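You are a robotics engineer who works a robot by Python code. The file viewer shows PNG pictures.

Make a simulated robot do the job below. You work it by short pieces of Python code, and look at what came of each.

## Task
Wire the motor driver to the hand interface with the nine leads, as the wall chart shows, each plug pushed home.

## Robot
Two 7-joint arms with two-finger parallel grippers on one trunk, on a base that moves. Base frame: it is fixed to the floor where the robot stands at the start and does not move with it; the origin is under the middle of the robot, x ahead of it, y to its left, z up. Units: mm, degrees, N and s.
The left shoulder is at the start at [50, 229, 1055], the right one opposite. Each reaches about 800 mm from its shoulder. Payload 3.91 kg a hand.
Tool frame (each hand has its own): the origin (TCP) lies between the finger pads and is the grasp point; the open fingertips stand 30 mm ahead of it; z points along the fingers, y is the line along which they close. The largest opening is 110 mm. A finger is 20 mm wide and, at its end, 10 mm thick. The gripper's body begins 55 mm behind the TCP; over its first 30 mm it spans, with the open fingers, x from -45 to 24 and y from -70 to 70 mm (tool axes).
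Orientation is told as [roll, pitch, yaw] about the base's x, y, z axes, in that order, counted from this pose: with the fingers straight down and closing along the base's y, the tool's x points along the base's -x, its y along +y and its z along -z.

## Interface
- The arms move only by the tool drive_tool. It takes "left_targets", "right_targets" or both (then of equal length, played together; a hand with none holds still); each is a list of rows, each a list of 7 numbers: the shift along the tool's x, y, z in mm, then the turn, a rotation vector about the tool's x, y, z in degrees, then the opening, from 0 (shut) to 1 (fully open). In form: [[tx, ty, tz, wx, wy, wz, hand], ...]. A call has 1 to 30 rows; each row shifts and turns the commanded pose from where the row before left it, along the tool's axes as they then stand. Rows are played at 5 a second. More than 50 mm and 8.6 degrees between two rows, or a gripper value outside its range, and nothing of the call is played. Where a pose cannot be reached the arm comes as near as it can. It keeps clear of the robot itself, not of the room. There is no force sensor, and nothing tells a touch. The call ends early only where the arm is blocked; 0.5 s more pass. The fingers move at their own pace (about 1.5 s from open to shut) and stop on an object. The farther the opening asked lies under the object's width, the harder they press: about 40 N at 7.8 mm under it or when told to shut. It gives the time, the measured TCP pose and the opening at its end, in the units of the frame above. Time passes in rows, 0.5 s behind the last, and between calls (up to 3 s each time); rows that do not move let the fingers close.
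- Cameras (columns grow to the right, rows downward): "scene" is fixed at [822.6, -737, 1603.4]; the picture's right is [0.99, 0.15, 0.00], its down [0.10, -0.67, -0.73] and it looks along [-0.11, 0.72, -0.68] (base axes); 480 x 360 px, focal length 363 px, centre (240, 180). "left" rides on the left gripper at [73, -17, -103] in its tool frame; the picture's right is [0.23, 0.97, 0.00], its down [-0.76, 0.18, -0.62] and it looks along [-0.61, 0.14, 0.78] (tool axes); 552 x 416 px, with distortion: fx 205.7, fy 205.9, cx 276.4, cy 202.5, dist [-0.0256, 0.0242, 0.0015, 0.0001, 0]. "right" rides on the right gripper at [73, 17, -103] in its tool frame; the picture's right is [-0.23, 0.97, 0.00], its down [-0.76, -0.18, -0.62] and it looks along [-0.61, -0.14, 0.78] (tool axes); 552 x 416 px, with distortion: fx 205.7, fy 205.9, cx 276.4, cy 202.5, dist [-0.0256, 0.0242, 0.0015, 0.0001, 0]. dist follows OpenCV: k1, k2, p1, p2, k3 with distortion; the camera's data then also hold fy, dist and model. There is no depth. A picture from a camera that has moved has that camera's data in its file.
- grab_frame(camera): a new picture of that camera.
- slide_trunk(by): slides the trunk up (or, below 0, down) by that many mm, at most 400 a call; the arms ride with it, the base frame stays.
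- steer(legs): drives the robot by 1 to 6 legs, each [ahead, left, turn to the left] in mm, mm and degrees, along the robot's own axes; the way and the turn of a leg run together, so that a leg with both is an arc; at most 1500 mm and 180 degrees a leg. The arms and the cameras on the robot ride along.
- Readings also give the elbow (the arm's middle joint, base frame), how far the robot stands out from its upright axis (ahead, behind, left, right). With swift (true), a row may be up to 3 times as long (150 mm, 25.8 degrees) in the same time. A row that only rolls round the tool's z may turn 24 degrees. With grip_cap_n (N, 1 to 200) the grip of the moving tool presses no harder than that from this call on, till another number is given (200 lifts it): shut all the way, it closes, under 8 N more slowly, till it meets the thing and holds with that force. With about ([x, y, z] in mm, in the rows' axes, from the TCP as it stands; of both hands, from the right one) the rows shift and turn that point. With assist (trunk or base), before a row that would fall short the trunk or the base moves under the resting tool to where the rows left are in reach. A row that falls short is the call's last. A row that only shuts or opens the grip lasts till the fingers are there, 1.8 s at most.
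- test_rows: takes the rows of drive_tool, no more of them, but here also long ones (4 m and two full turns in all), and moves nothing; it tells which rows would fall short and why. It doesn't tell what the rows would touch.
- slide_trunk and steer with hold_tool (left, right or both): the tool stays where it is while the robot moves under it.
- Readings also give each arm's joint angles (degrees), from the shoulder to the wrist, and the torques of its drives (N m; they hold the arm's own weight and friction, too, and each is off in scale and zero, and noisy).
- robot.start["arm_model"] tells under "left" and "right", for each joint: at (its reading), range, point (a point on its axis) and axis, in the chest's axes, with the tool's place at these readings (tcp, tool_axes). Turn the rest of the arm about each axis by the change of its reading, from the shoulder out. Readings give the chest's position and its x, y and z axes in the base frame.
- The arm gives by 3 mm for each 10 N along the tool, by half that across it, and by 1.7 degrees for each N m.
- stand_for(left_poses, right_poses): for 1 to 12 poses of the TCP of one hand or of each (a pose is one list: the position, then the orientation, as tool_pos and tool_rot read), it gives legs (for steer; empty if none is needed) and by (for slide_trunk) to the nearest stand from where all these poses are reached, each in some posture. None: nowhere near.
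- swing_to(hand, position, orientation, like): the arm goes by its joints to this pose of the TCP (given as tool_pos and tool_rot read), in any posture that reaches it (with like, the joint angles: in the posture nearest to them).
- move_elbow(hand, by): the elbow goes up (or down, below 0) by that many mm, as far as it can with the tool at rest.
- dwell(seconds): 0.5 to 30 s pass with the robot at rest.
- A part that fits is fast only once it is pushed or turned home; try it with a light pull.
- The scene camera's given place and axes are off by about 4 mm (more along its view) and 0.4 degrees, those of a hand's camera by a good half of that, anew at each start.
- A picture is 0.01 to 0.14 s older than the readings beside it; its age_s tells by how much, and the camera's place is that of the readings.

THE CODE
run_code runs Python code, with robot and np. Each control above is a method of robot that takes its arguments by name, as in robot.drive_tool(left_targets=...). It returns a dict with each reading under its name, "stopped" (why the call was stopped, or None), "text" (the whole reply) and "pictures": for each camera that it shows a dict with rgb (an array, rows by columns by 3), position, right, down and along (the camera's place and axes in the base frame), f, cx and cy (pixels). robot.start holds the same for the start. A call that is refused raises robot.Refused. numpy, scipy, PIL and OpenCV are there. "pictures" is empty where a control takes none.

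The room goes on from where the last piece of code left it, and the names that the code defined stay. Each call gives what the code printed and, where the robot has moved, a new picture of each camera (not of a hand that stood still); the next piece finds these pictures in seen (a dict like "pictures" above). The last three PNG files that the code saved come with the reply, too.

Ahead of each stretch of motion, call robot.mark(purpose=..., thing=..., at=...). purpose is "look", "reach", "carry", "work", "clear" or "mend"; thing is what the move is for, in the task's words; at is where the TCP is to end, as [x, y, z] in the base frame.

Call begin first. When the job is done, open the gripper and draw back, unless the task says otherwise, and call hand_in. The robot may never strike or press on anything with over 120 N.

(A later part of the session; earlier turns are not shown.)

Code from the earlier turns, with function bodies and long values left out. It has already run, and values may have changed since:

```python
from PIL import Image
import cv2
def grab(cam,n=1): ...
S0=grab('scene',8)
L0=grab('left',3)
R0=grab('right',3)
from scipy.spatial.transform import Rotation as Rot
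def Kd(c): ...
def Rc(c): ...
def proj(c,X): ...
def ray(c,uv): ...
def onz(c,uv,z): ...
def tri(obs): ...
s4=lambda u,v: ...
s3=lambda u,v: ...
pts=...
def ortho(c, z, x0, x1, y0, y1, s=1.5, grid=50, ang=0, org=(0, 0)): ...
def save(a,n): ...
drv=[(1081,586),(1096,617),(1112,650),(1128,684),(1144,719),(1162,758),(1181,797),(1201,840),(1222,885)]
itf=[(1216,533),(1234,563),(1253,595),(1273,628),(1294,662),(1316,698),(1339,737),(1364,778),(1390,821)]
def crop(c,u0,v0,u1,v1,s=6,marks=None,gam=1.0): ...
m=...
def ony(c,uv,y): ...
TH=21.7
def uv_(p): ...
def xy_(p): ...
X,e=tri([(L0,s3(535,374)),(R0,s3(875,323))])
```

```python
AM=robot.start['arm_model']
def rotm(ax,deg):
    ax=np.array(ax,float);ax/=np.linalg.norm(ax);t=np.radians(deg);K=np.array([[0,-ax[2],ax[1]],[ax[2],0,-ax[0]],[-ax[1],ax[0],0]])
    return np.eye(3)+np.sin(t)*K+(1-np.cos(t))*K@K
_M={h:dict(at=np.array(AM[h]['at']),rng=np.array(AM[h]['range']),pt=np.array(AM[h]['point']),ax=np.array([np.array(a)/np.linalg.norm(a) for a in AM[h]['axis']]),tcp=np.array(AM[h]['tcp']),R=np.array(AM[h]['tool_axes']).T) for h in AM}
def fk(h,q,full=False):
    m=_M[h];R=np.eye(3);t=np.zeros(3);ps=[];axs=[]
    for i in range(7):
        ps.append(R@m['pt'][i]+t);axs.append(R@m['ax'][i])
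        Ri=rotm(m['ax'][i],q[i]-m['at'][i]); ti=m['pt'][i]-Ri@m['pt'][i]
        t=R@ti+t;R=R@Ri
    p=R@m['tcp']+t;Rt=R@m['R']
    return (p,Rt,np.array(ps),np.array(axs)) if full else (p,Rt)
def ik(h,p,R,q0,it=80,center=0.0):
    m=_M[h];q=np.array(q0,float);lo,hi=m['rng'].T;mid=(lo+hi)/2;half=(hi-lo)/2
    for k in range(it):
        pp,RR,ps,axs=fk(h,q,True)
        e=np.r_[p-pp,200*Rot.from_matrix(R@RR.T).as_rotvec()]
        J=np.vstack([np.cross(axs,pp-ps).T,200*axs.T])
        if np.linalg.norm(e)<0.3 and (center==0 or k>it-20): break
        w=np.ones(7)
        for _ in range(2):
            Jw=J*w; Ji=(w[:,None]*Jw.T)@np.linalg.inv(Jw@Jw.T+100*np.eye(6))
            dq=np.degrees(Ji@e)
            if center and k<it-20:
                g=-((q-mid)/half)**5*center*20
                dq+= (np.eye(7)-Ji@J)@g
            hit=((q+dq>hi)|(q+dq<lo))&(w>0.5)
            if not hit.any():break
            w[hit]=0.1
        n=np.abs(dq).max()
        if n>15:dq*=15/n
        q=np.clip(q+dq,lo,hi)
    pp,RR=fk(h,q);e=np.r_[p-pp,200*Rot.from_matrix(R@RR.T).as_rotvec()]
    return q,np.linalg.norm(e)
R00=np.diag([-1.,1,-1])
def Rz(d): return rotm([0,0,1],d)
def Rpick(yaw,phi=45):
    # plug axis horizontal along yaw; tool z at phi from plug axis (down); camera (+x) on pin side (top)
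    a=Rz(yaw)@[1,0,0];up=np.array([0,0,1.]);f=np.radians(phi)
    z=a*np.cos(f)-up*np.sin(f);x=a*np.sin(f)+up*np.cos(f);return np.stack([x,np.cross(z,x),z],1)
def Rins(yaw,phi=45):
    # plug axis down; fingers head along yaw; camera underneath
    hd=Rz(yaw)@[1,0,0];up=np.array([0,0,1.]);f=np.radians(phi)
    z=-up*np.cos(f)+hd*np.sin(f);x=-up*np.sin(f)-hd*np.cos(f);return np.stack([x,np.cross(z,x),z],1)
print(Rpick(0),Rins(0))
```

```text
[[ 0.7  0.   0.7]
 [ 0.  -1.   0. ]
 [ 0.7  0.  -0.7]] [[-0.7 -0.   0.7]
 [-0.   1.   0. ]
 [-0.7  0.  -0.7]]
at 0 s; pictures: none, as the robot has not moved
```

```python
rng=np.random.default_rng(0)
PL={'white':[(683,-89,-20),(668,-133,-20)],'black':[(664,-300,-64),(621,-318,-64)],'orange':[(630,-405,93),(586,-416,93)],
'yellow':[(553,-579,-84),(512,-584,-84)],'pink':[(738,-547,-21),(719,-587,-21)],'blue':[(1003,-482,0),(1003,-526,0)],
'red':[(909,87,23),(895,134,23)],'green':[(546,-2,-162),(537,45,-162)],'purple':[(529,104,165),(532,140,160)]}
def sols(h,p,R,n=10):
    out={}
    m=_M[h];lo,hi=m['rng'].T
    for k in range(n):
        q0=np.array([rng.uniform(20,90),rng.uniform(10,60),rng.uniform(-60,10),rng.uniform(40,110),rng.uniform(-120,120),rng.uniform(-90,90),rng.uniform(-150,150)])
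        q,e=ik(h,p,R,q0,60,center=0.5)
        if e<2:
            mg=np.min(np.minimum(q-lo,hi-q));key=int(q[5]>0)
            if key not in out or mg>out[key][0]: out[key]=(mg,q)
    return out
def show(h,name,tip,R,base):
    p=np.array(tip,float)-30*R[:,2]-np.array(base)
    o=sols(h,p,R,6)
    print(h[0],name,' | '.join('%3.0f %s el%s'%(mg,np.round(q).astype(int),np.round(fk(h,q,True)[2][3]+base).astype(int)) for k,(mg,q) in sorted(o.items())) or '---')
base=np.array([260,-225,1170.])
import time;t=time.time()
for h in('left','right'):
    for k,v in PL.items():
        u,vv,yw=v[0];show(h,k,(u,vv,820),Rpick(yw),base)
    for i in (0,4,8):
        show(h,'drv%d'%(i+1),(809,-55-42.6*i,871),Rins(0),base)
        for yw in (0,45,80):
            y=yw if h=='right' else -yw
            show(h,'itf%d y%d'%(i+1,y),(926,-55-42.6*i,906),Rins(y),base)
print(time.time()-t)
```

```text
l white  16 [  33   53  -72  128    8  -61 -118] el[ 425  241 1006]
l black  34 [  71   26 -107  110   32  -36 -133] el[ 579  124 1072] |  21 [  42   27  -75  110 -143   51   15] el[506 127 962]
l orange ---
l yellow   0 [ 32 -23 -73  70  30 -56 172] el[ 463 -135  938] |   2 [  55  -21  -95   70 -134   42   15] el[ 540 -125 1005]
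l pink ---
l blue ---
l red  55 [ 63  41 -84  79  26 -60 -99] el[ 531  193 1061] |  16 [  77   40 -106   79 -148   54   92] el[ 551  190 1108]
l green  25 [ 68  53 -97  97 113 -90  58] el[ 496  240 1092] |  25 [  68   53  -96   97  -67   90 -122] el[ 496  240 1091]
l purple  14 [  76   56 -108  100   99 -101   30] el[ 491  251 1117] |  15 [  78   56 -110  100  -80  100 -150] el[ 494  250 1122]
l drv1  33 [ 27  29 -37 111  10 -79  43] el[448 142 928] |   0 [ 12 -23   5 111 163  76 167] el[ 390 -115  895]
l itf1 y0  52 [ 66  33 -74  85  33 -63  58] el[ 559  158 1066]
l itf1 y-45  63 [ 74  40 -83  71  95 -40 -23] el[ 550  189 1102] |   1 [ 99 -22 130  71 118  66  71] el[ 601  -99 1205]
l itf1 y-80  20 [ 73  18 -53  22 100 -80 -85] el[ 600   83 1093] |  20 [ 80  20 -92  22 -43  74  91] el[ 604   91 1117]
l drv5  24 [ 31   1 -47  96  -9 -86  47] el[483  -5 912] |   4 [  23   -9  -35   96  160   83 -146] el[443 -55 896]
l itf5 y0  31 [ 78   8 -92  69  36 -65  75] el[ 613   27 1104] |  29 [  89    6 -110   69 -132   57  -96] el[ 620   17 1157]
l itf5 y-45  43 [ 79  20 -91  67  79 -36   5] el[ 603   90 1111] |   1 [ 105    5 -146   67   -8    9  137] el[ 613   22 1236]
l itf5 y-80  24 [ 72   3 -52  26  91 -70 -71] el[ 609    2 1085] |  24 [ 80   5 -92  26 -47  61 105] el[ 616   13 1116]
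l drv9   6 [ 66 -17 -89  61  22 -79  85] el[ 576 -106 1054]
l itf9 y0 ---
l itf9 y-45  11 [ 74 -12 -79  36  67 -41   3] el[ 599  -80 1092] |   1 [  94  -19 -142   35  -34   21  171] el[ 599 -110 1172]
l itf9 y-80 ---
r white   3 [  37  -20  -78   73  -13 -105  -88] el[ 486 -331  946] |   2 [  67  -21 -108   73 -146  100  122] el[ 568 -324 1056]
r black  13 [  85   -4 -122   92   71 -102  -15] el[ 616 -415 1134]
r orange  37 [ 42  67 -69 107 111 -52 105] el[ 410 -731 1071] |  37 [ 13  53 -28 107 -86  72 -70] el[ 370 -696  984]
r yellow  14 [ -14   -7   -3  129  -54 -101 -114] el[ 257 -413  867] |  11 [-14 -12   0 129 123  97  63] el[ 257 -388  871]
r pink  25 [   5   44  -26  119    4  -75 -119] el[ 349 -665  945] |   1 [  98   53 -142  119 -163   64  124] el[ 507 -694 1181]
r blue   7 [ 55 -16  51  49 -26 -46 148] el[ 566 -382 1009] |  37 [  71   27  -93   49 -127   32   45] el[ 580 -576 1078]
r red ---
r green ---
r purple ---
r drv1   6 [ 63 -17 -84  61  16 -81  81] el[ 569 -343 1038] |   3 [  83  -20 -111   61 -135   71  -82] el[ 592 -332 1126]
r itf1 y0 ---
r itf1 y45  11 [ 78 -12 -89  36  76 -37   5] el[ 603 -372 1106] |   0 [  94  -19 -142   36  -35   21  172] el[ 599 -341 1173]
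r itf1 y80 ---
r drv5  25 [ 33   2 -48  96  -8 -86  48] el[ 488 -450  915] |  23 [  91   10 -118   96 -141   69  -72] el[ 619 -489 1167]
r itf5 y0  31 [ 71   8 -80  69  28 -69  68] el[ 603 -475 1070] |  29 [  86    7 -105   69 -135   60  -98] el[ 619 -472 1142]
r itf5 y45  37 [ 59  14 -55  67  56 -55  -6] el[ 578 -515 1024] |   1 [ 105    6 -146   67   -9    9  138] el[ 613 -473 1236]
r itf5 y80  24 [ 74   4 -64  26 104 -67 -72] el[ 611 -459 1093] |  24 [ 79   6 -89  26 -51  62 106] el[ 615 -464 1113]
r drv9  33 [ 17  14 -22 111   1 -81  25] el[ 419 -521  887] |   8 [  67   46  -90  111 -156   68 -100] el[ 524 -661 1081]
r itf9 y0  51 [ 81  35 -96  85  41 -55  70] el[ 573 -613 1126] |  25 [  82   34  -97   85 -139   54 -110] el[ 574 -613 1129]
r itf9 y45  63 [ 74  40 -83  71  95 -40 -23] el[ 550 -640 1102] |  20 [  98   35 -127   71  -39   21  138] el[ 572 -619 1196]
r itf9 y80  20 [ 73  18 -51  22  98 -80 -85] el[ 600 -533 1093] |  20 [ 77  20 -75  22 -59  76  93] el[ 602 -540 1106]
6.980060815811157
at 0 s; pictures: none, as the robot has not moved
```

```python
for y in (-50,0,50): print('torso',ony(S0,s4(165,400),y))
for y in (-100,-130): print('thighR',ony(S0,s4(150,960),y),ony(S0,s4(230,1040),y),'shinR',ony(S0,s4(330,1260),y))
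for y in (100,130): print('thighL',ony(S0,s4(270,730),y),ony(S0,s4(380,810),y),'shinL',ony(S0,s4(440,1020),y))
save(np.hstack([crop(R0,210,160,330,250,7),crop(L0,0,160,90,250,7)]),'a.png')
save(crop(L0,240,135,340,245,10),'b.png')
save(crop(S0,180,235,315,330,10),'c.png')
```

```text
torso [ 233.1  -50.  1153.5]
torso [ 190.2    0.  1120.8]
torso [ 147.3   50.  1088.1]
thighR [  42.6 -100.   639.8] [  74.7 -100.   533.3] shinR [  38.4 -100.   121.4]
thighR [  79.3 -130.   685.2] [ 109.9 -130.   583.7] shinR [  75.3 -130.   191.2]
thighL [ 70.3 100.  720.1] [148.  100.  629.7] shinL [120.7 100.  296.2]
thighL [ 43.3 130.  688.4] [123.8 130.  594.8] shinL [ 95.5 130.  249.3]
at 0 s; pictures: a.png, b.png, c.png
```

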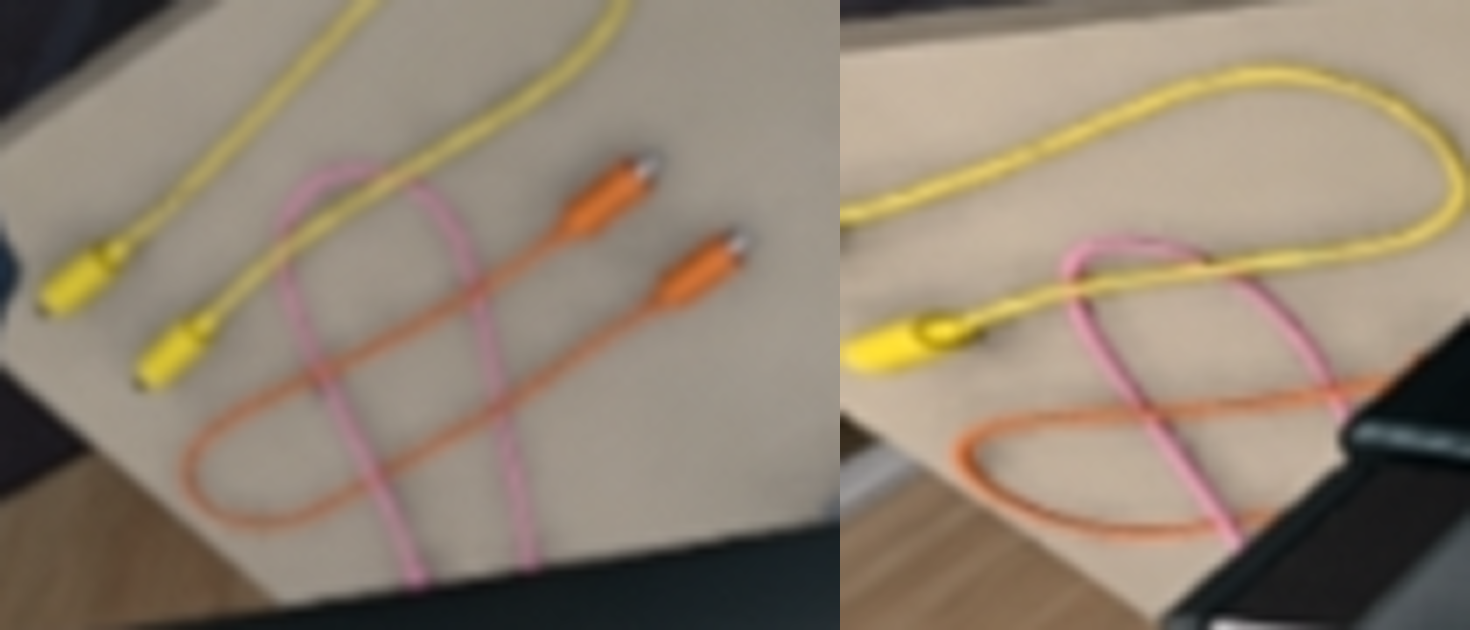

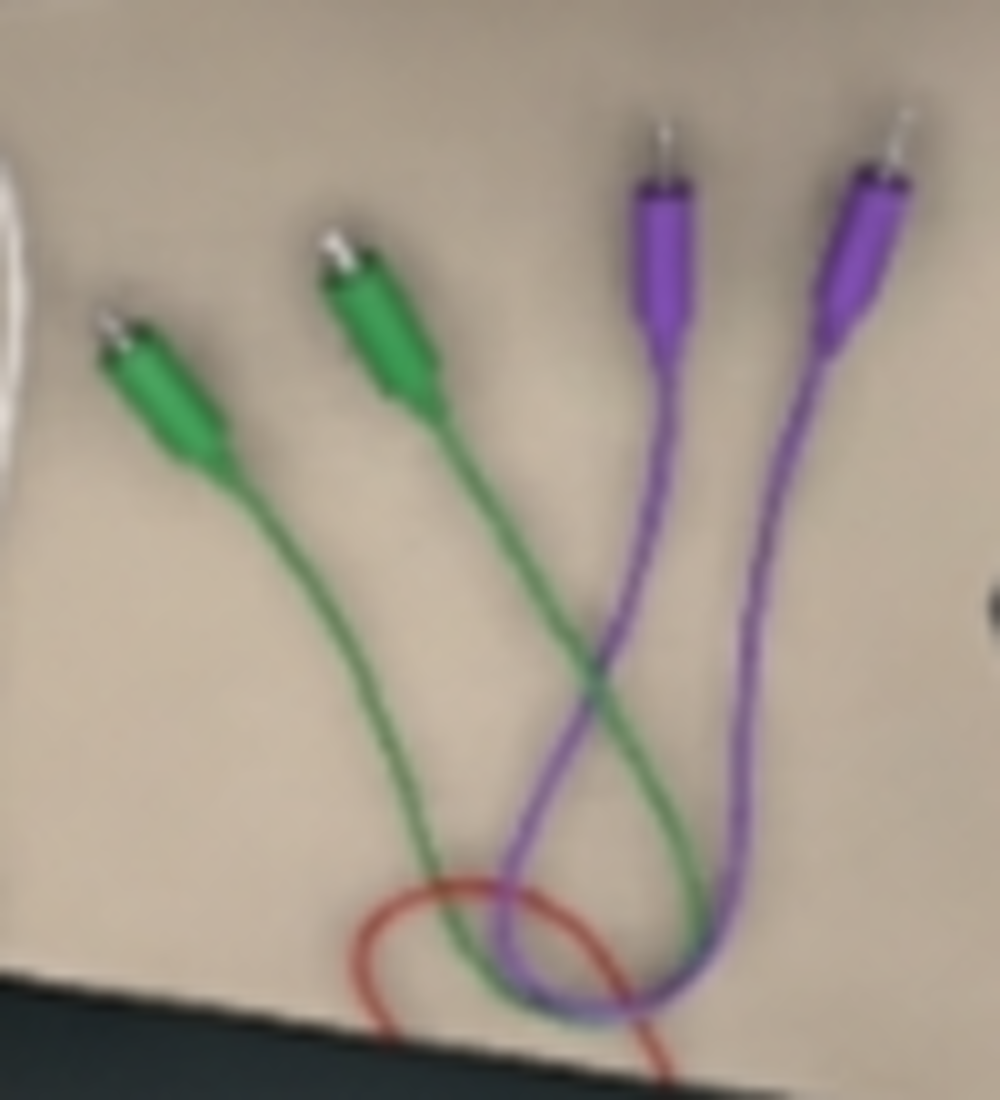

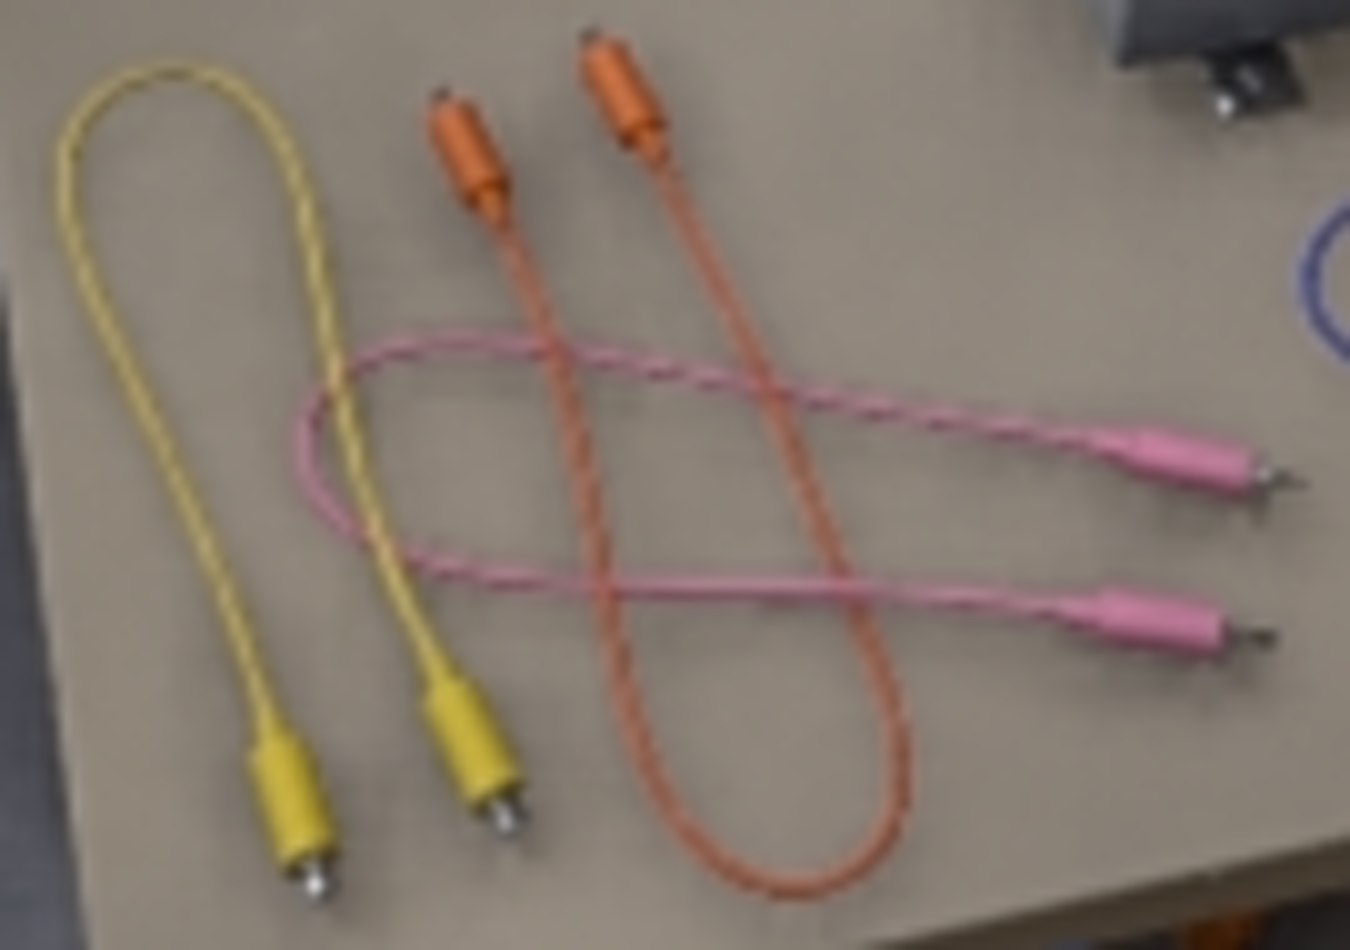

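```python
LOG=[]
def keep(r):
    global last
    last=r; LOG.append({k:v for k,v in r.items() if k!='pictures'}); return r
robot.mark(purpose='reach',thing='black lead',at=[590,200,1170])
r=keep(robot.slide_trunk(by=110))
print(r['text'])
L1=grab('left',2);R1=grab('right',2)
r=keep(robot.steer(legs=[[316,-180,21.6]]))
print(r['text'])
L2=grab('left',2);R2=grab('right',2)
```

```text
time: 2.0
left_tool_pos: [364.4, 201.8, 1175.7]
left_tool_rot: [0.0, 0.0, 0.1]
left_finger_gap: 110.0
left_joint angles: [106.0, 48.5, -69.4, 111.9, 114.0, -115.2, 70.8]
left_joint torques: [10.91, -1.85, 5.98, -2.21, 0.18, -0.1, -0.08]
left_elbow: [259.0, 448.6, 1231.1]
right_tool_pos: [506.1, -175.9, 1207.2]
right_tool_rot: [0.0, 0.1, 0.1]
right_finger_gap: 110.2
right_joint angles: [110.2, 29.1, -78.4, 72.8, -78.3, 115.3, -131.8]
right_joint torques: [15.78, -1.63, 5.67, -0.94, -0.09, 0.2, -0.23]
right_elbow: [311.4, -361.8, 1264.4]
trunk travel left (down, up): [-385.0, 118.0]
robot x, y, heading: [0.6, 1.0, 0.1]
stands out: [554.0, 295.0, 517.0, 431.0]
chest position: [-1.0, -0.2, 1164.6]
chest axes: [[1.0, 0.0, -0.0002], [0.0, 1.0, 0.0], [0.0002, 0.0, 1.0]]
time: 8.5
left_tool_pos: [533.9, 194.9, 1178.7]
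left_tool_rot: [0.1, 0.0, 15.1]
left_finger_gap: 110.0
left_joint angles: [106.1, 48.5, -69.3, 111.7, 114.1, -115.3, 70.8]
left_joint torques: [10.47, -1.54, 5.47, -2.2, 0.11, 0.02, -0.09]
left_elbow: [368.0, 403.4, 1230.2]
right_tool_pos: [768.9, -132.4, 1205.8]
right_tool_rot: [0.0, 0.1, 15.1]
right_finger_gap: 110.2
right_joint angles: [110.2, 29.0, -78.3, 72.7, -78.3, 115.4, -131.8]
right_joint torques: [15.3, -1.13, 5.37, -0.77, -0.14, 0.1, -0.16]
right_elbow: [629.5, -364.5, 1263.6]
trunk travel left (down, up): [-384.0, 119.0]
robot x, y, heading: [235.4, -95.1, 15.3]
stands out: [554.0, 295.0, 517.0, 431.0]
chest position: [233.4, -94.8, 1163.8]
chest axes: [[0.9655, 0.2604, 0.0], [-0.2604, 0.9655, 0.0], [0.0, 0.0, 1.0]]
stopped in leg 1: the robot was blocked (the scanner: something stands in the base's way); the commanded pose is now the measured one
at 8 s; pictures: scene, right, left
```

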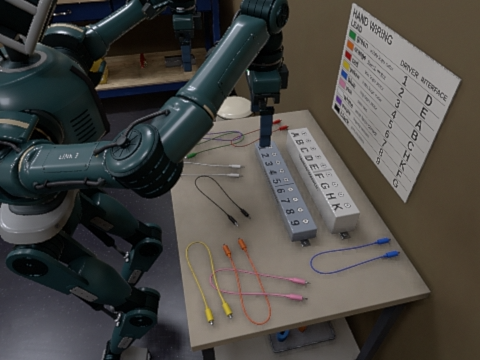

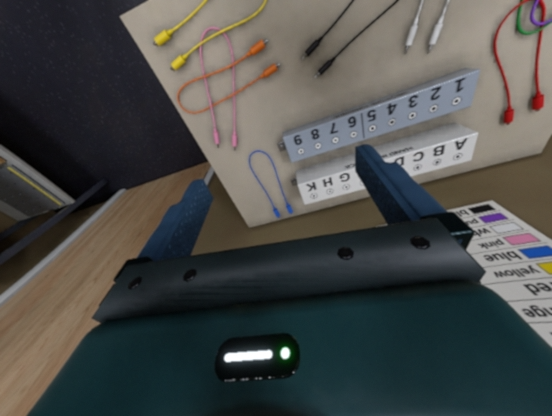

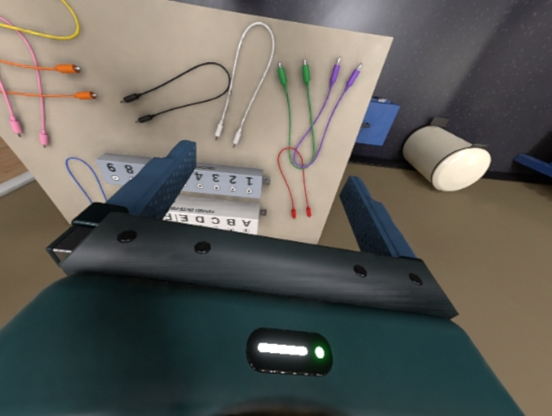

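```python
S2=grab('scene',4)
save(crop(S2,0,120,240,360,5,None,0.6),'a.png')
bx,by,bh=235,-95,15.1
def onplane(c,uv,n,d):
    v=ray(c,uv);p=np.array(c['position']);return p+v*(d-p@n)/(v@n)
nb=Rz(bh)@[0,1,0];fb=Rz(bh)@[1,0,0];b0=np.array([bx,by,0.])
for nm,uv,y in [('kneeL',(162,243),140),('kneeR',(160,297),-130),('pelvis',(72,212),0),('chest',(97,100),0)]:
    X=onplane(S2,uv,nb,b0@nb+y);print(nm,(X-b0)@fb,uv_(X))
def rpy(R): return Rot.from_matrix(R@R00.T).as_euler('xyz',degrees=True)
def R_of(r): return Rot.from_euler('xyz',r,degrees=True).as_matrix()@R00
def pose(tip,R):
    Rw=Rz(TH)@R;return list(xy_(tip)-30*Rw[:,2])+list(rpy(Rw))
for yw in (0,-45,-80):
    print(yw,robot.stand_for(left_poses=[pose((926,-311,906),Rins(yw))])['text'])
print(robot.stand_for(right_poses=[pose((1003,-482,820),Rpick(0))])['text'])
```

```text
kneeL 190.09758079233595 [388.1 -57.9 443.9]
kneeR 204.695468839295 [ 371.6 -327.8  503.4]
pelvis -14.468752475988007 [ 168.8 -173.5  804.7]
chest 152.727708823148 [ 334.9 -192.7 1168.9]
0 legs: [[0.0, -150.0, 0.0], [0.0, 0.0, -30.0]]
by: 0.0
-45 legs: [[0.0, -150.0, 0.0], [0.0, 0.0, -30.0]]
by: 0.0
-80 legs: [[0.0, -150.0, 0.0], [0.0, 0.0, -60.0]]
by: -100.0
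legs: [[0.0, -150.0, 0.0], [0.0, 0.0, 60.0]]
by: -100.0
at 8 s; pictures: scene, a.png
```

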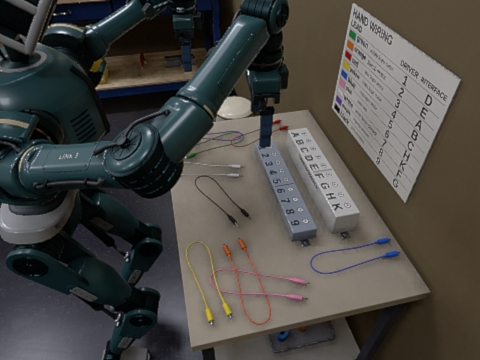

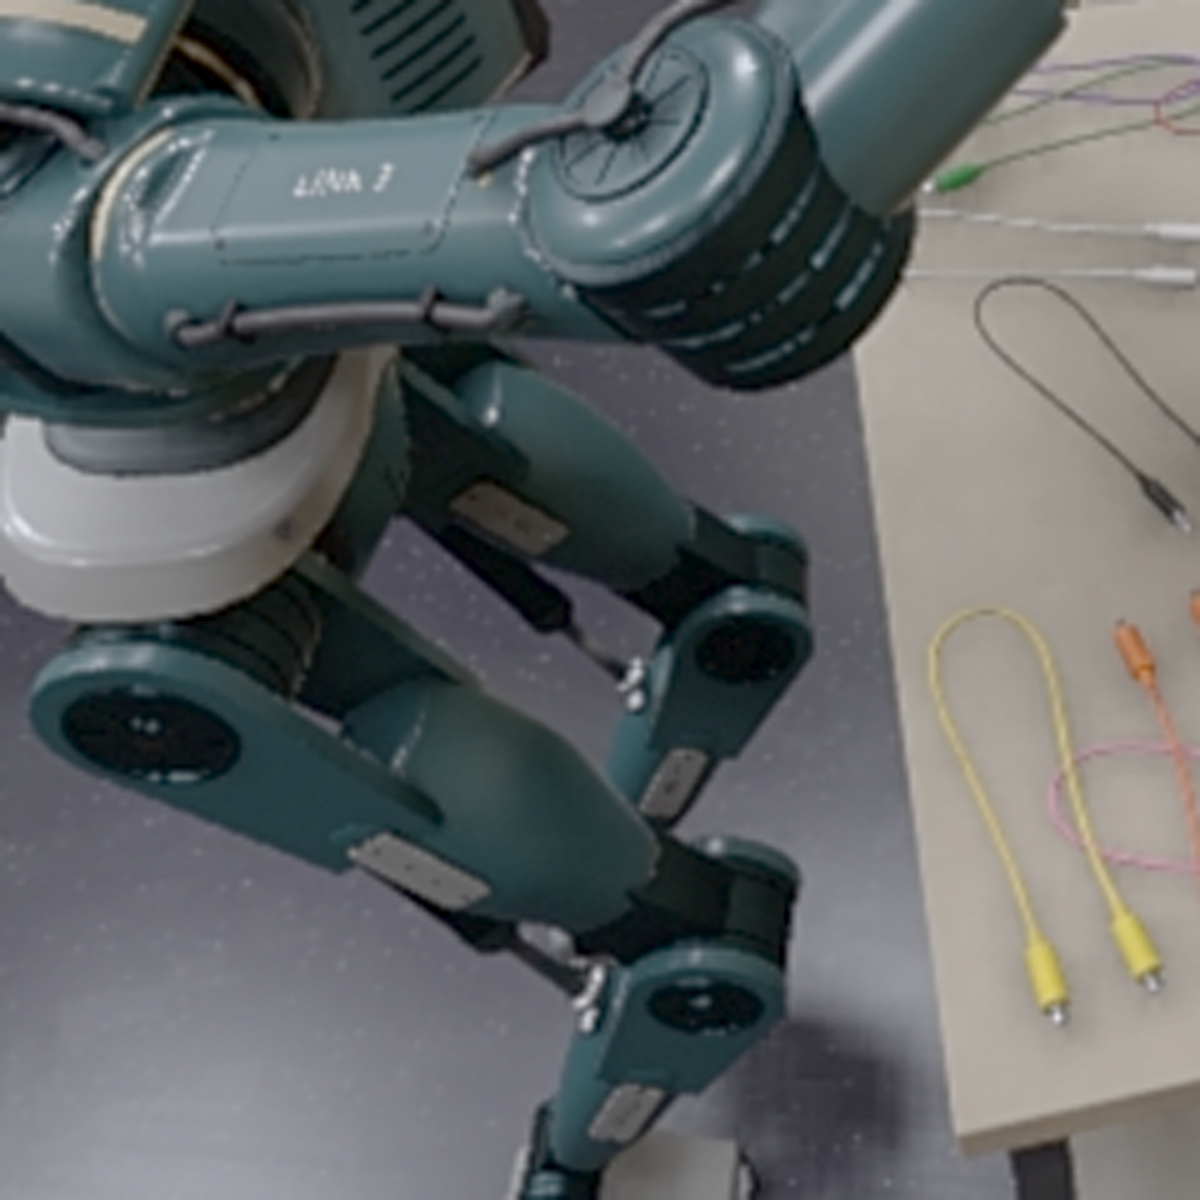

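```python
def standq(**k):
    r=robot.stand_for(**k)
    if r.get('legs') is None: return r['text']
    p=np.array([235.,-95,0]);h=15.1
    for a,l,t in r['legs']:
        p=p+Rz(h+t/2)@[a,l,0];h+=t
    return uv_(p)[:2],round(h-TH,1),r['by'],r['legs']
for u in (900,950,1000,1050,1100,1200):
    print(u,standq(left_poses=[pose((u,0,1000),Rins(0))],right_poses=[pose((u,-400,1000),Rins(0))]))
for u in (950,1000,1050,1100,1150,1200):
    print(u,standq(left_poses=[pose((u,0,1000),Rins(0))]))
```

```text
900 (array([ 183.2, -175.2]), -6.6, 0.0, [])
950 legs: None
by: None
1000 legs: None
by: None
1050 legs: None
by: None
1100 legs: None
by: None
1200 legs: None
by: None
950 (array([ 166. , -324.2]), -36.6, 0.0, [[0.0, -150.0, 0.0], [0.0, 0.0, -30.0]])
1000 (array([126. , -17.5]), -66.6, 0.0, [[-75.0, 150.0, 0.0], [0.0, 0.0, -60.0]])
1050 (array([126. , -17.5]), -66.6, 0.0, [[-75.0, 150.0, 0.0], [0.0, 0.0, -60.0]])
1100 legs: None
by: None
1150 legs: None
by: None
1200 legs: None
by: None
at 8 s; pictures: scene
```

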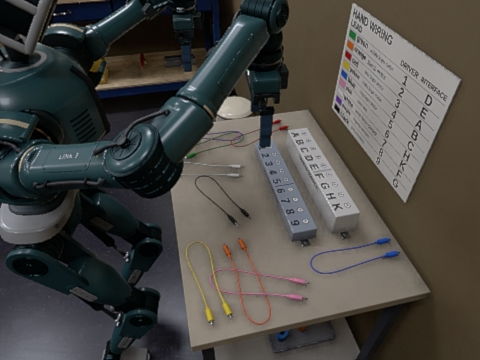

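```python
Z={}
for h in ('left','right'):
    p,R,ps,axs=fk(h,np.zeros(7),True);Z[h]=(p,R,ps,axs)
    print(h,p,np.round(R,2).tolist(),ps.round(0).tolist(),axs.round(2).tolist())
def wrap(a): return (a+180)%360-180
def aik(h,p,R,nsw=72):
    p0,R0_,ps,axs=Z[h];ax=np.round(axs);S=ps[1];E=ps[3];W0=ps[5];m=_M[h];lo,hi=m['rng'].T
    W=p-R[:,2]*190.;d=np.linalg.norm(W-S)
    q4s=np.linspace(2,144,285);Wq=Rot.from_rotvec(np.radians(q4s)[:,None]*ax[3]).apply(W0-E)+E-S
    ds=np.linalg.norm(Wq,axis=1);i0=np.argmax(ds)
    if d>ds[i0] or d<ds[-1]: return None
    q4=np.interp(-d,-ds[i0:],q4s[i0:]);R4=Rot.from_rotvec(np.radians(q4)*ax[3]);w=R4.apply(W0-E)+E-S
    n=(W-S)/d;w/=np.linalg.norm(w);c=np.cross(w,n);Ra=Rot.from_rotvec(c/np.linalg.norm(c)*np.arccos(np.clip(w@n,-1,1)))
    Rs=Rot.from_rotvec(np.linspace(0,2*np.pi,nsw,endpoint=False)[:,None]*n)*Ra
    qs=Rs.as_davenport(ax[:3],'intrinsic',degrees=True)
    Rw=(Rs*R4).inv()*Rot.from_matrix(R@R0_.T)
    qw=Rw.as_davenport(ax[4:],'intrinsic',degrees=True)
    el=Rs.apply(E-S)+S
    out=[]
    for a in (qs,np.c_[qs[:,0]+180,180-qs[:,1],qs[:,2]+180]):
        for b in (qw,np.c_[qw[:,0]+180,-qw[:,1],qw[:,2]+180]):
            out.append(np.c_[wrap(a),np.full(nsw,q4),wrap(b),el])
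    out=np.vstack(out);mg=np.minimum(out[:,:7]-lo,hi-out[:,:7]).min(1)
    return np.c_[out,mg][mg>0]
q=np.array([74,40,-83,71,95,-40,-23.]);p,R=fk('left',q);o=aik('left',p,R);print(o[np.argsort(-o[:,-1])[:4]]);print(fk('left',o[0,:7])[0],p)
q=np.array([74,40,-83,71,95,-40,-23.]);p,R=fk('right',q);o=aik('right',p,R);print(o[np.argsort(-o[:,-1])[:4]]);print(fk('right',o[0,:7])[0],p)
```

```text
left [  50.1  229.  -800.1] [[-1.0, 0.0, 0.0], [0.0, 1.0, 0.0], [-0.0, 0.0, -1.0]] [[50.0, 165.0, 0.0], [50.0, 229.0, 0.0], [50.0, 229.0, -93.0], [70.0, 229.0, -310.0], [50.0, 229.0, -406.0], [50.0, 229.0, -610.0], [50.0, 229.0, -665.0]] [[0.0, -1.0, 0.0], [1.0, 0.0, 0.0], [0.0, -0.0, 1.0], [0.0, -1.0, -0.0], [-0.0, 0.0, 1.0], [0.0, -1.0, -0.0], [-0.0, -0.0, 1.0]]
right [  49.8 -229.  -800. ] [[-1.0, 0.0, -0.0], [0.0, 1.0, 0.0], [0.0, 0.0, -1.0]] [[50.0, -165.0, 0.0], [50.0, -229.0, 0.0], [50.0, -229.0, -93.0], [70.0, -229.0, -310.0], [50.0, -229.0, -406.0], [50.0, -229.0, -610.0], [50.0, -229.0, -665.0]] [[0.0, -1.0, 0.0], [-1.0, 0.0, 0.0], [-0.0, 0.0, -1.0], [0.0, -1.0, -0.0], [-0.0, 0.0, -1.0], [-0.0, -1.0, -0.0], [-0.0, 0.0, -1.0]]
[[  72.1   39.8  -79.8   71.    92.9  -41.5  -22.9  289.8  412.3  -73.6   62.8]
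 [  68.5   39.1  -73.4   71.    88.8  -44.4  -22.8  287.2  409.8  -87.2   62.1]
 [  65.1   38.2  -67.1   71.    84.9  -47.4  -23.   284.7  406.1 -100.5   61.2]
 [  75.8   40.1  -86.2   71.    97.2  -38.5  -23.3  292.6  413.7  -59.9   60.8]]
[ 650.8  182.4 -242.6] [ 650.9  182.7 -242.4]
[[  72.2   39.8  -79.8   71.    92.9  -41.5  -22.9  289.8 -412.2  -73.5   62.8]
 [  68.6   39.1  -73.4   71.    88.8  -44.4  -22.8  287.2 -409.7  -87.    62.1]
 [  65.1   38.1  -67.1   71.    84.9  -47.4  -23.   284.7 -406.  -100.3   61.1]
 [  75.8   40.1  -86.2   71.    97.2  -38.5  -23.3  292.6 -413.6  -59.8   60.8]]
[ 651.  -182.7 -242.5] [ 651.  -182.7 -242.5]
at 8 s; pictures: none, as the robot has not moved
```

```python
import warnings;warnings.filterwarnings('ignore')
def feas(h,tip,R,base):
    # table frame; base=(u,v,heading,chest z)
    Rb=Rz(base[2]);p=Rb.T@(np.array(tip,float)-30*R[:,2]-np.array([base[0],base[1],base[3]]))
    o=aik(h,p,Rb.T@R,36)
    if o is None or len(o)==0: return None
    o=o[(o[:,9]+base[3]>930)&(o[:,2]<5)]
    if len(o)==0: return None
    return o[np.argmax(o[:,-1])]
items=[(k,(v[0][0],v[0][1],820),Rpick(v[0][2])) for k,v in PL.items()]
items+=[('d%d'%(i+1),(809,-55-42.6*i,871),Rins(-10)) for i in (0,4,8)]
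items+=[('i%d/%d'%(i+1,y),(926,-55-42.6*i,906),Rins(y)) for y in(-45,-75) for i in (0,4,8)]
print(' '*22+' '.join('%6s'%k[:6] for k,_,_ in items))
for hd in (-20,-35,-50):
  for v in (-200,-300,-400,-500,-600):
    b=(170,v,hd,1164)
    print('%-22s'%str(b)+' '.join('%6s'%('-' if (o:=feas('left',t,R,b)) is None else int(o[-1])) for k,t,R in items))
```

```text
white  black orange yellow   pink   blue    red  green purple     d1     d5     d9 i1/-45 i5/-45 i9/-45 i1/-75 i5/-75 i9/-75
(170, -200, -20, 1164)    17     35      -     20      -      -     59     28     18     34     46     31     63     60     25     19     23      -
(170, -300, -20, 1164)    18     28      2     33     26      -     62     25     16     36     37     46     55     64     50      -     27      -
(170, -400, -20, 1164)    26     27     15     33     45      -     48     15     13     44     34     43     36     62     62      -      -     26
(170, -500, -20, 1164)    39     33     17     21     38     11     23     13     19     51     38     36      -     51     64      -      -     25
(170, -600, -20, 1164)    41     45     16     16     29     36      -      -      -     52     47     35      -     24     60      -      -      -
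(170, -200, -35, 1164)     9     23      -     38     28      -     56     37     38     24     32     41     64     63     60     48     55     36
(170, -300, -35, 1164)    13     18     15     36     43      -     37     33     40     28     25     41     43     61     68     26     54     51
(170, -400, -35, 1164)    24     20     16     21     38     35     41     30     41     33     25     29     45     66     62      -     43     55
(170, -500, -35, 1164)    33     29     16     11     25     54     34     25     38     33     31     24      -     54     62      -      -     52
(170, -600, -35, 1164)    41     34     13      9     19     58      -      -      -     40     32     26      -     39     62      -      -     38
(170, -200, -50, 1164)     5     14     11     41     41      -     44     35     35     18     21     38     39     51     63     50     55     61
(170, -300, -50, 1164)    13     13     15     23     39     39     41     31     34     23     17     28     36     45     54     34     53     61
(170, -400, -50, 1164)    27     18     14     11     26     60     45     21     35     26     20     19     42     38     51      -     50     58
(170, -500, -50, 1164)    35     30     12      4     15     66     27     26     17     35     23     17      -     37     40      -     19     51
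(170, -600, -50, 1164)     5     39     13      5     12     64      -      -      -     21     28     22      -     38     37      -      -     45
at 8 s; pictures: none, as the robot has not moved
```

```python
robot.mark(purpose='reach',thing='white lead',at=[690,-165,1178])
r=keep(robot.steer(legs=[[-4,-90,0],[39,-108,-26.4]]))
print(r['text']);print(uv_(r['chest position']))
L3=grab('left',3);R3=grab('right',2)
```

```text
time: 11.4
left_tool_pos: [694.2, -159.0, 1177.0]
left_tool_rot: [0.0, 0.0, -10.8]
left_finger_gap: 110.0
left_joint angles: [106.2, 48.5, -69.3, 111.7, 114.1, -115.4, 70.8]
left_joint torques: [9.82, -1.46, 5.31, -1.77, 0.08, 0.11, -0.11]
left_elbow: [634.0, 102.0, 1230.6]
right_tool_pos: [762.7, -554.8, 1206.7]
right_tool_rot: [0.0, 0.0, -10.9]
right_finger_gap: 110.2
right_joint angles: [110.2, 29.0, -78.3, 72.7, -78.3, 115.3, -131.8]
right_joint torques: [15.68, -1.34, 5.06, -0.93, -0.26, 0.19, -0.15]
right_elbow: [535.4, -705.8, 1267.9]
trunk travel left (down, up): [-384.0, 119.0]
robot x, y, heading: [298.2, -291.2, -10.7]
stands out: [554.0, 295.0, 517.0, 430.0]
chest position: [296.7, -288.1, 1163.2]
chest axes: [[0.982, -0.1887, 0.0004], [0.1887, 0.982, -0.0007], [-0.0002, 0.0008, 1.0]]
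[ 169.1 -377.4 1163.2]
at 11 s; pictures: scene, right, left
```

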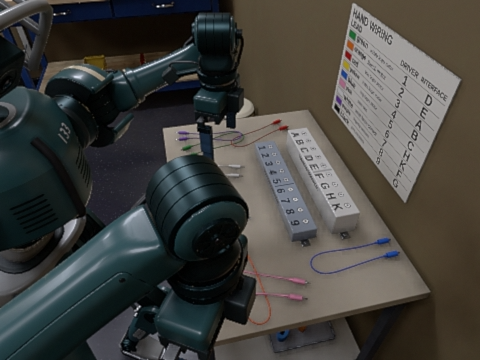

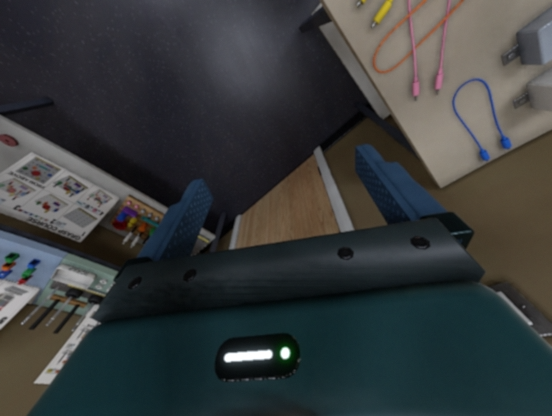

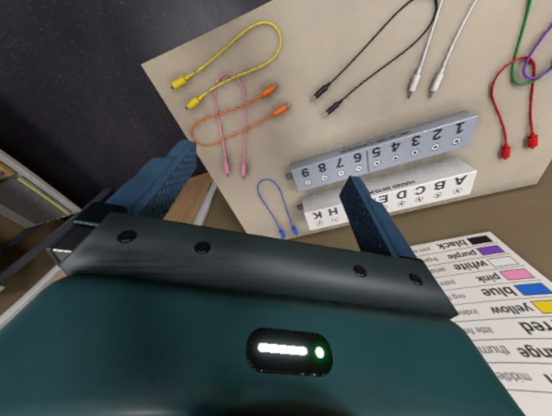

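```python
np.set_printoptions(precision=2,suppress=True,linewidth=170)
for c,r in [(L0,robot.start),(L1,LOG[0]),(L2,LOG[1]),(L3,LOG[2])]:
    Rt=R_of(r['left_tool_rot']);print(c['position'],Rt.T@(c['position']-np.array(r['left_tool_pos'])),np.round(Rc(c)@Rt,4).tolist())
for c,r in [(R0,robot.start),(R1,LOG[0]),(R2,LOG[1]),(R3,LOG[2])]:
    Rt=R_of(r['right_tool_rot']);print(c['position'],Rt.T@(c['position']-np.array(r['right_tool_pos'])),np.round(Rc(c)@Rt,4).tolist())
BASE=(169.1,-377.4,-10.85-TH,1163.5)
def listsol(h,tip,R,base=None):
    base=base or BASE
    Rb=Rz(base[2]);p=Rb.T@(np.array(tip,float)-30*R[:,2]-np.array([base[0],base[1],base[3]]))
    o=aik(h,p,Rb.T@R,24)
    if o is None: print('none');return
    o=o[(o[:,2]<5)]
    print(np.round(o).astype(int))
listsol('left',(668,-133,820),Rpick(-20))
listsol('left',(809,-311,871),Rins(-20))
listsol('left',(926,-396,906),Rins(-70))
```

```text
[ 290.2  184.8 1169.7] [  74.7  -17.9 -102.7] [[0.2269, 0.9739, 0.0024], [-0.7614, 0.1789, -0.6232], [-0.6073, 0.1396, 0.7821]]
[ 291.9  184.9 1279.4] [  72.53  -16.77 -103.7 ] [[0.2255, 0.9743, 0.0001], [-0.7641, 0.1769, -0.6204], [-0.6044, 0.1398, 0.7843]]
[ 467.5  158.9 1280.6] [  73.49  -17.28 -101.93] [[0.2281, 0.9736, 0.0021], [-0.7621, 0.1799, -0.6219], [-0.6059, 0.1402, 0.7831]]
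[ 617.7 -161.7 1279.5] [  74.64  -16.99 -102.5 ] [[0.2254, 0.9743, 0.0004], [-0.7611, 0.1763, -0.6242], [-0.6082, 0.1404, 0.7813]]
[ 432.7 -156.4 1199.5] [  73.05   18.73 -102.07] [[-0.2302, 0.9731, -0.0008], [-0.7596, -0.1802, -0.625], [-0.6083, -0.1433, 0.7806]]
[ 433.7 -157.1 1308.5] [  72.54   18.93 -101.17] [[-0.2295, 0.9733, -0.0005], [-0.7606, -0.1797, -0.6239], [-0.6073, -0.1428, 0.7815]]
[ 694.6 -134.4 1309.4] [  72.44   17.42 -103.47] [[-0.2263, 0.974, -0.0005], [-0.7602, -0.177, -0.6251], [-0.609, -0.1411, 0.7805]]
[ 694.  -524.5 1310. ] [  73.19   16.76 -103.3 ] [[-0.2262, 0.9741, -0.0], [-0.762, -0.177, -0.6229], [-0.6067, -0.1409, 0.7823]]
[[ 116  142 -142  130 -145   36   24 -155  431 -117    5]
 [ 104  131 -141  130 -158   29   46 -135  471  -63    6]
 [  66  113 -121  130  161   28  106  -50  521   33    3]
 [  29  109  -93  130  146   35  129   10  529   70   14]
 [ -10  111  -64  130  139   43  147   75  524   94   14]
 [ -35  119  -47  130  136   52  160  141  507  105   12]
 [ 116  142 -142  130   35  -36 -156 -155  431 -117    5]
 [ 104  131 -141  130   22  -29 -134 -135  471  -63    6]
 [  89  121 -135  130    2  -26 -104  -99  502  -12   12]
 [  66  113 -121  130  -19  -28  -74  -50  521   33   14]
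 [  29  109  -93  130  -34  -35  -51   10  529   70   14]
 [ -10  111  -64  130  -41  -43  -33   75  524   94   14]
 [ -35  119  -47  130  -44  -52  -20  141  507  105   14]
 [ -52  129  -40  130  -45  -62   -8  205  478  103   14]
 [ -64  139  -38  130  -43  -72    3  261  440   86    2]]
[[   1   38    4  116 -157   73 -155   76  421 -243    7]
 [   2   51   -5  116 -154   67 -142   75  468 -197   10]
 [   6   63  -17  116 -152   61 -129   84  502 -144   12]
 [  22   74  -40  116 -151   55 -116  101  523  -85   13]
 [  73   79  -99  116 -152   49 -102  125  529  -26   12]
 [   1   38    4  116   23  -73   25   76  421 -243   28]
 [   2   51   -5  116   26  -67   38   75  468 -197   28]
 [   6   63  -17  116   28  -61   51   84  502 -144   28]
 [  22   74  -40  116   29  -55   64  101  523  -85   28]
 [  73   79  -99  116   28  -49   78  125  529  -26   28]
 [ -50  132    3  116    9  -35  134  224  457  119   15]
 [ -50  145   -6  116   -2  -35  156  257  409  145    2]]
[[  44   30    4   60 -124   81  127  251  386 -177   34]
 [  45   38   -9   60 -112   74  131  239  415 -162   41]
 [  48   45  -24   60 -100   67  133  230  441 -139   39]
 [  54   51  -42   60  -87   60  133  225  461 -111   39]
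 [  63   55  -63   60  -73   52  132  225  473  -78   40]
 [  76   57  -86   60  -58   45  128  230  479  -44   44]
 [  89   56 -111   60  -39   40  120  238  476  -10   36]
 [ 100   52 -132   60  -18   36  109  251  465   21   15]
 [  44   30    4   60   56  -81  -53  251  386 -177   34]
 [  45   38   -9   60   68  -74  -49  239  415 -162   41]
 [  48   45  -24   60   80  -67  -47  230  441 -139   48]
 [  54   51  -42   60   93  -60  -47  225  461 -111   55]
 [  63   55  -63   60  107  -52  -48  225  473  -78   57]
 [  76   57  -86   60  122  -45  -52  230  479  -44   42]
 [  89   56 -111   60  141  -40  -60  238  476  -10   23]
 [ 100   52 -132   60  162  -36  -71  251  465   21    2]]
at 11 s; pictures: none, as the robot has not moved
```

```python
from scipy.interpolate import PchipInterpolator
RT=Rz(TH)
def Rp(psi,tau,rho):   # table frame: finger heading, tilt from vertical, roll about the fingers
    return Rz(psi)@rotm([0,1,0],-tau)@R00@Rz(rho)
assert np.allclose(Rp(10,45,0),Rins(10)) and np.allclose(Rp(10,45,180),Rpick(10))
def meas(h,r=None):
    r=r or last
    return RT.T@np.array(r[h+'_tool_pos']),RT.T@R_of(r[h+'_tool_rot'])
def measfk(h,r=None):
    r=r or last
    C=np.array(r['chest axes']).T;p,R=fk(h,r[h+'_joint angles'])
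    return RT.T@(C@p+np.array(r['chest position'])),RT.T@C@R
CMD={}
def path(ways,vmax=42,wmax=8.3,ease=True):
    # ways: list of [tip u,v,z, psi,tau,rho, opening mm]; smooth curve through them; returns sampled states
    W=np.array(ways,float)
    seg=[]
    for a,b in zip(W[:-1],W[1:]):
        ang=sum(np.degrees(Rot.from_matrix(Rp(*(a[3:6]+(b-a)[3:6]*k/8)).T@Rp(*(a[3:6]+(b-a)[3:6]*(k+1)/8))).magnitude()) for k in range(8))
        seg.append(max(np.linalg.norm(b[:3]-a[:3])/vmax,ang/wmax,1e-3))
    s=np.r_[0,np.cumsum(seg)]
    f=PchipInterpolator(s,W) if len(W)>2 else (lambda t:W[0]+(W[1]-W[0])*(np.array(t)[:,None]/s[-1]))
    t=np.linspace(0,s[-1],600);X=f(t);Rs=Rot.from_matrix([Rp(*x[3:6]) for x in X]);Pp=X[:,:3]-30*Rs.as_matrix()[:,:,2]
    c=np.maximum(np.linalg.norm(np.diff(Pp,axis=0),axis=1)/vmax,np.degrees((Rs[:-1].inv()*Rs[1:]).magnitude())/wmax)+1e-9
    cs=np.r_[0,np.cumsum(c)]
    return f,t,cs
def sample(ways,n=None,**k):
    f,t,cs=path(ways,**k);n=n or max(1,int(np.ceil(cs[-1]-1e-3)))
    return f(np.interp(np.arange(1,n+1)/n*cs[-1],cs,t))
def st2pose(x):
    R=Rp(*x[3:6]);return np.array(x[:3])-30*R[:,2],R
def rows_of(h,states):
    p,R=CMD[h]['p'],CMD[h]['R'];rows=[]
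    for x in states:
        p2,R2=st2pose(x)
        rows.append([*(R.T@(p2-p)),*Rot.from_matrix(R.T@R2).as_rotvec(degrees=True),float(np.clip(x[6]/110,0,1))]);p,R=p2,R2
    return [[float(a) for a in r] for r in rows]
def setcmd(h,x):
    p,R=st2pose(x);CMD[h]=dict(p=p,R=R,x=np.array(x,float))
def initcmd(h,psi,tau,rho,op):
    p,R=meas(h);CMD[h]=dict(p=p,R=R,x=np.r_[p+30*R[:,2],psi,tau,rho,op])
for h in('left','right'): print(meas(h)[0],measfk(h)[0]); initcmd(h,-32.5,0,0,110)
pre=np.array([668,-133,820])-100*Rp(-20,45,180)[:,2]
SL=sample([CMD['left']['x'],[*pre,-20,45,180,36]])
b=np.array([169.1,-377.4,0])+Rz(-32.5)@[420,-330,890]
SR=sample([CMD['right']['x'],[*b,-32.5,45,0,110]],n=len(SL))
print(len(SL),pre,b)
r=robot.test_rows(left_targets=rows_of('left',SL),right_targets=rows_of('right',SR));print(r)
```

```text
[ 586.21 -404.41 1177.  ] [ 585.07 -403.07 1177.2 ]
[ 503.51 -797.49 1206.7 ] [ 501.85 -796.79 1206.24]
22 [ 601.55 -108.82  890.71] [ 346.02 -881.39  890.  ]
{'stopped': None, 'text': 'left hand would fall short: row 9, 10, 11, 12, 13, 14, 15, 16, 17, 18, 19, 20, 21, 22 (row 9: joint 4 at its end (1 is at the shoulder); short by 12.0 mm and 5.0 degrees; another posture of the arm reaches the last pose; with assist the robot looks for a place from which the rows are in reach)', 'left hand would fall short': 'row 9, 10, 11, 12, 13, 14, 15, 16, 17, 18, 19, 20, 21, 22 (row 9: joint 4 at its end (1 is at the shoulder); short by 12.0 mm and 5.0 degrees; another posture of the arm reaches the last pose; with assist the robot looks for a place from which the rows are in reach)', 'pictures': {}}
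at 11 s; pictures: scene
```

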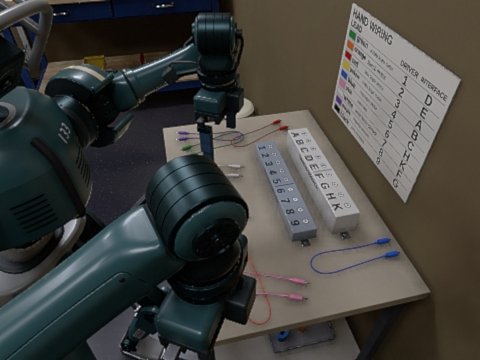

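```python
def shoulder(h='left'):
    C=np.array(last['chest axes']).T;return RT.T@(C@np.array([50,229 if h=='left' else -229,0])+np.array(last['chest position']))
def wd(states,h='left'):
    S=shoulder(h);return np.array([np.linalg.norm(x[:3]-220*Rp(*x[3:6])[:,2]-S) for x in states]).round().astype(int)
pre=np.array([668,-133,820])+Rz(-20)@[-25,0,70]
SL=sample([CMD['left']['x'],[690,-290,1000,-27,22,90,70],[*pre,-20,45,180,36]])
SR=sample([CMD['right']['x'],[*b,-32.5,45,0,110]],n=len(SL))
print(len(SL),wd(SL),wd(SR,'right'))
r=robot.test_rows(left_targets=rows_of('left',SL),right_targets=rows_of('right',SR));print(r['text'])
```

```text
22 [370 362 355 348 341 333 325 317 308 298 288 278 268 260 253 247 242 239 238 239 241 245] [499 482 465 448 431 414 398 382 367 352 337 324 312 300 290 281 274 268 264 263 263 265]
every row is in reach
at 11 s; pictures: scene
```

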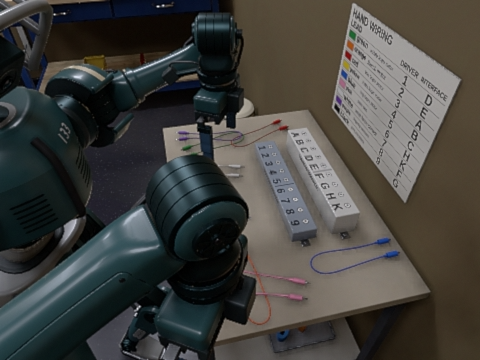

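```python
VIEWS=[]
def addview(c,r,name):
    c=dict(c);c['name']=name;c['r']={k:v for k,v in r.items() if k!='pictures'};VIEWS.append(c);return c
for c,r,n in [(L0,robot.start,'L0'),(L1,LOG[0],'L1'),(L2,LOG[1],'L2'),(L3,LOG[2],'L3')]: addview(c,r,n)
def go(SL=None,SR=None,quiet=False,**k):
    a={}
    if SL is not None:a['left_targets']=rows_of('left',SL)
    if SR is not None:a['right_targets']=rows_of('right',SR)
    r=keep(robot.drive_tool(**a,**k))
    if SL is not None:setcmd('left',SL[-1])
    if SR is not None:setcmd('right',SR[-1])
    LOG[-1]['cmd']=dict(CMD['left'])
    p,R=meas('left');p2,_=measfk('left')
    if r['stopped']:print('STOPPED',r['stopped'])
    extra=[l for l in r['text'].split('\n') if not any(l.startswith(s) for s in('time','left_','right_','trunk tr','robot x','stands','chest'))]
    print('t',r['time'],'cmd tip',CMD['left']['x'],'err',p-CMD['left']['p'],p2-CMD['left']['p'],'rot',Rot.from_matrix(R@CMD['left']['R'].T).as_rotvec(degrees=True),'gap',r['left_finger_gap'],'\n q',r['left_joint angles'],'chestz',r['chest position'][2],extra)
    return r
def look(name,n=3):
    return addview(grab('left',n),last,name)
robot.mark(purpose='reach',thing='white lead, first plug',at=list(xy_(st2pose(SL[-1])[0])))
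r=go(SL,SR)
V=look('w1pre')
save(cv2.resize(V['rgb'],None,fx=3,fy=3,interpolation=cv2.INTER_CUBIC),'a.png')
```

```text
t 16.2 cmd tip [ 644.51 -124.45  890.    -20.     45.    180.     36.  ] err [-1.23  1.09  1.19] [-1.27  0.06  0.88] rot [ 0.13 -0.05 -0.16] gap 36.1 
 q [77.0, 133.1, -116.8, 140.0, 22.5, -24.1, -121.8] chestz 1165.8 ["left joints allow a turn about the tool's z of: [180.0, -330.0]", "right joints allow a turn about the tool's z of: [270.0, -70.0]"]
at 16 s; pictures: scene, right, left, a.png
```

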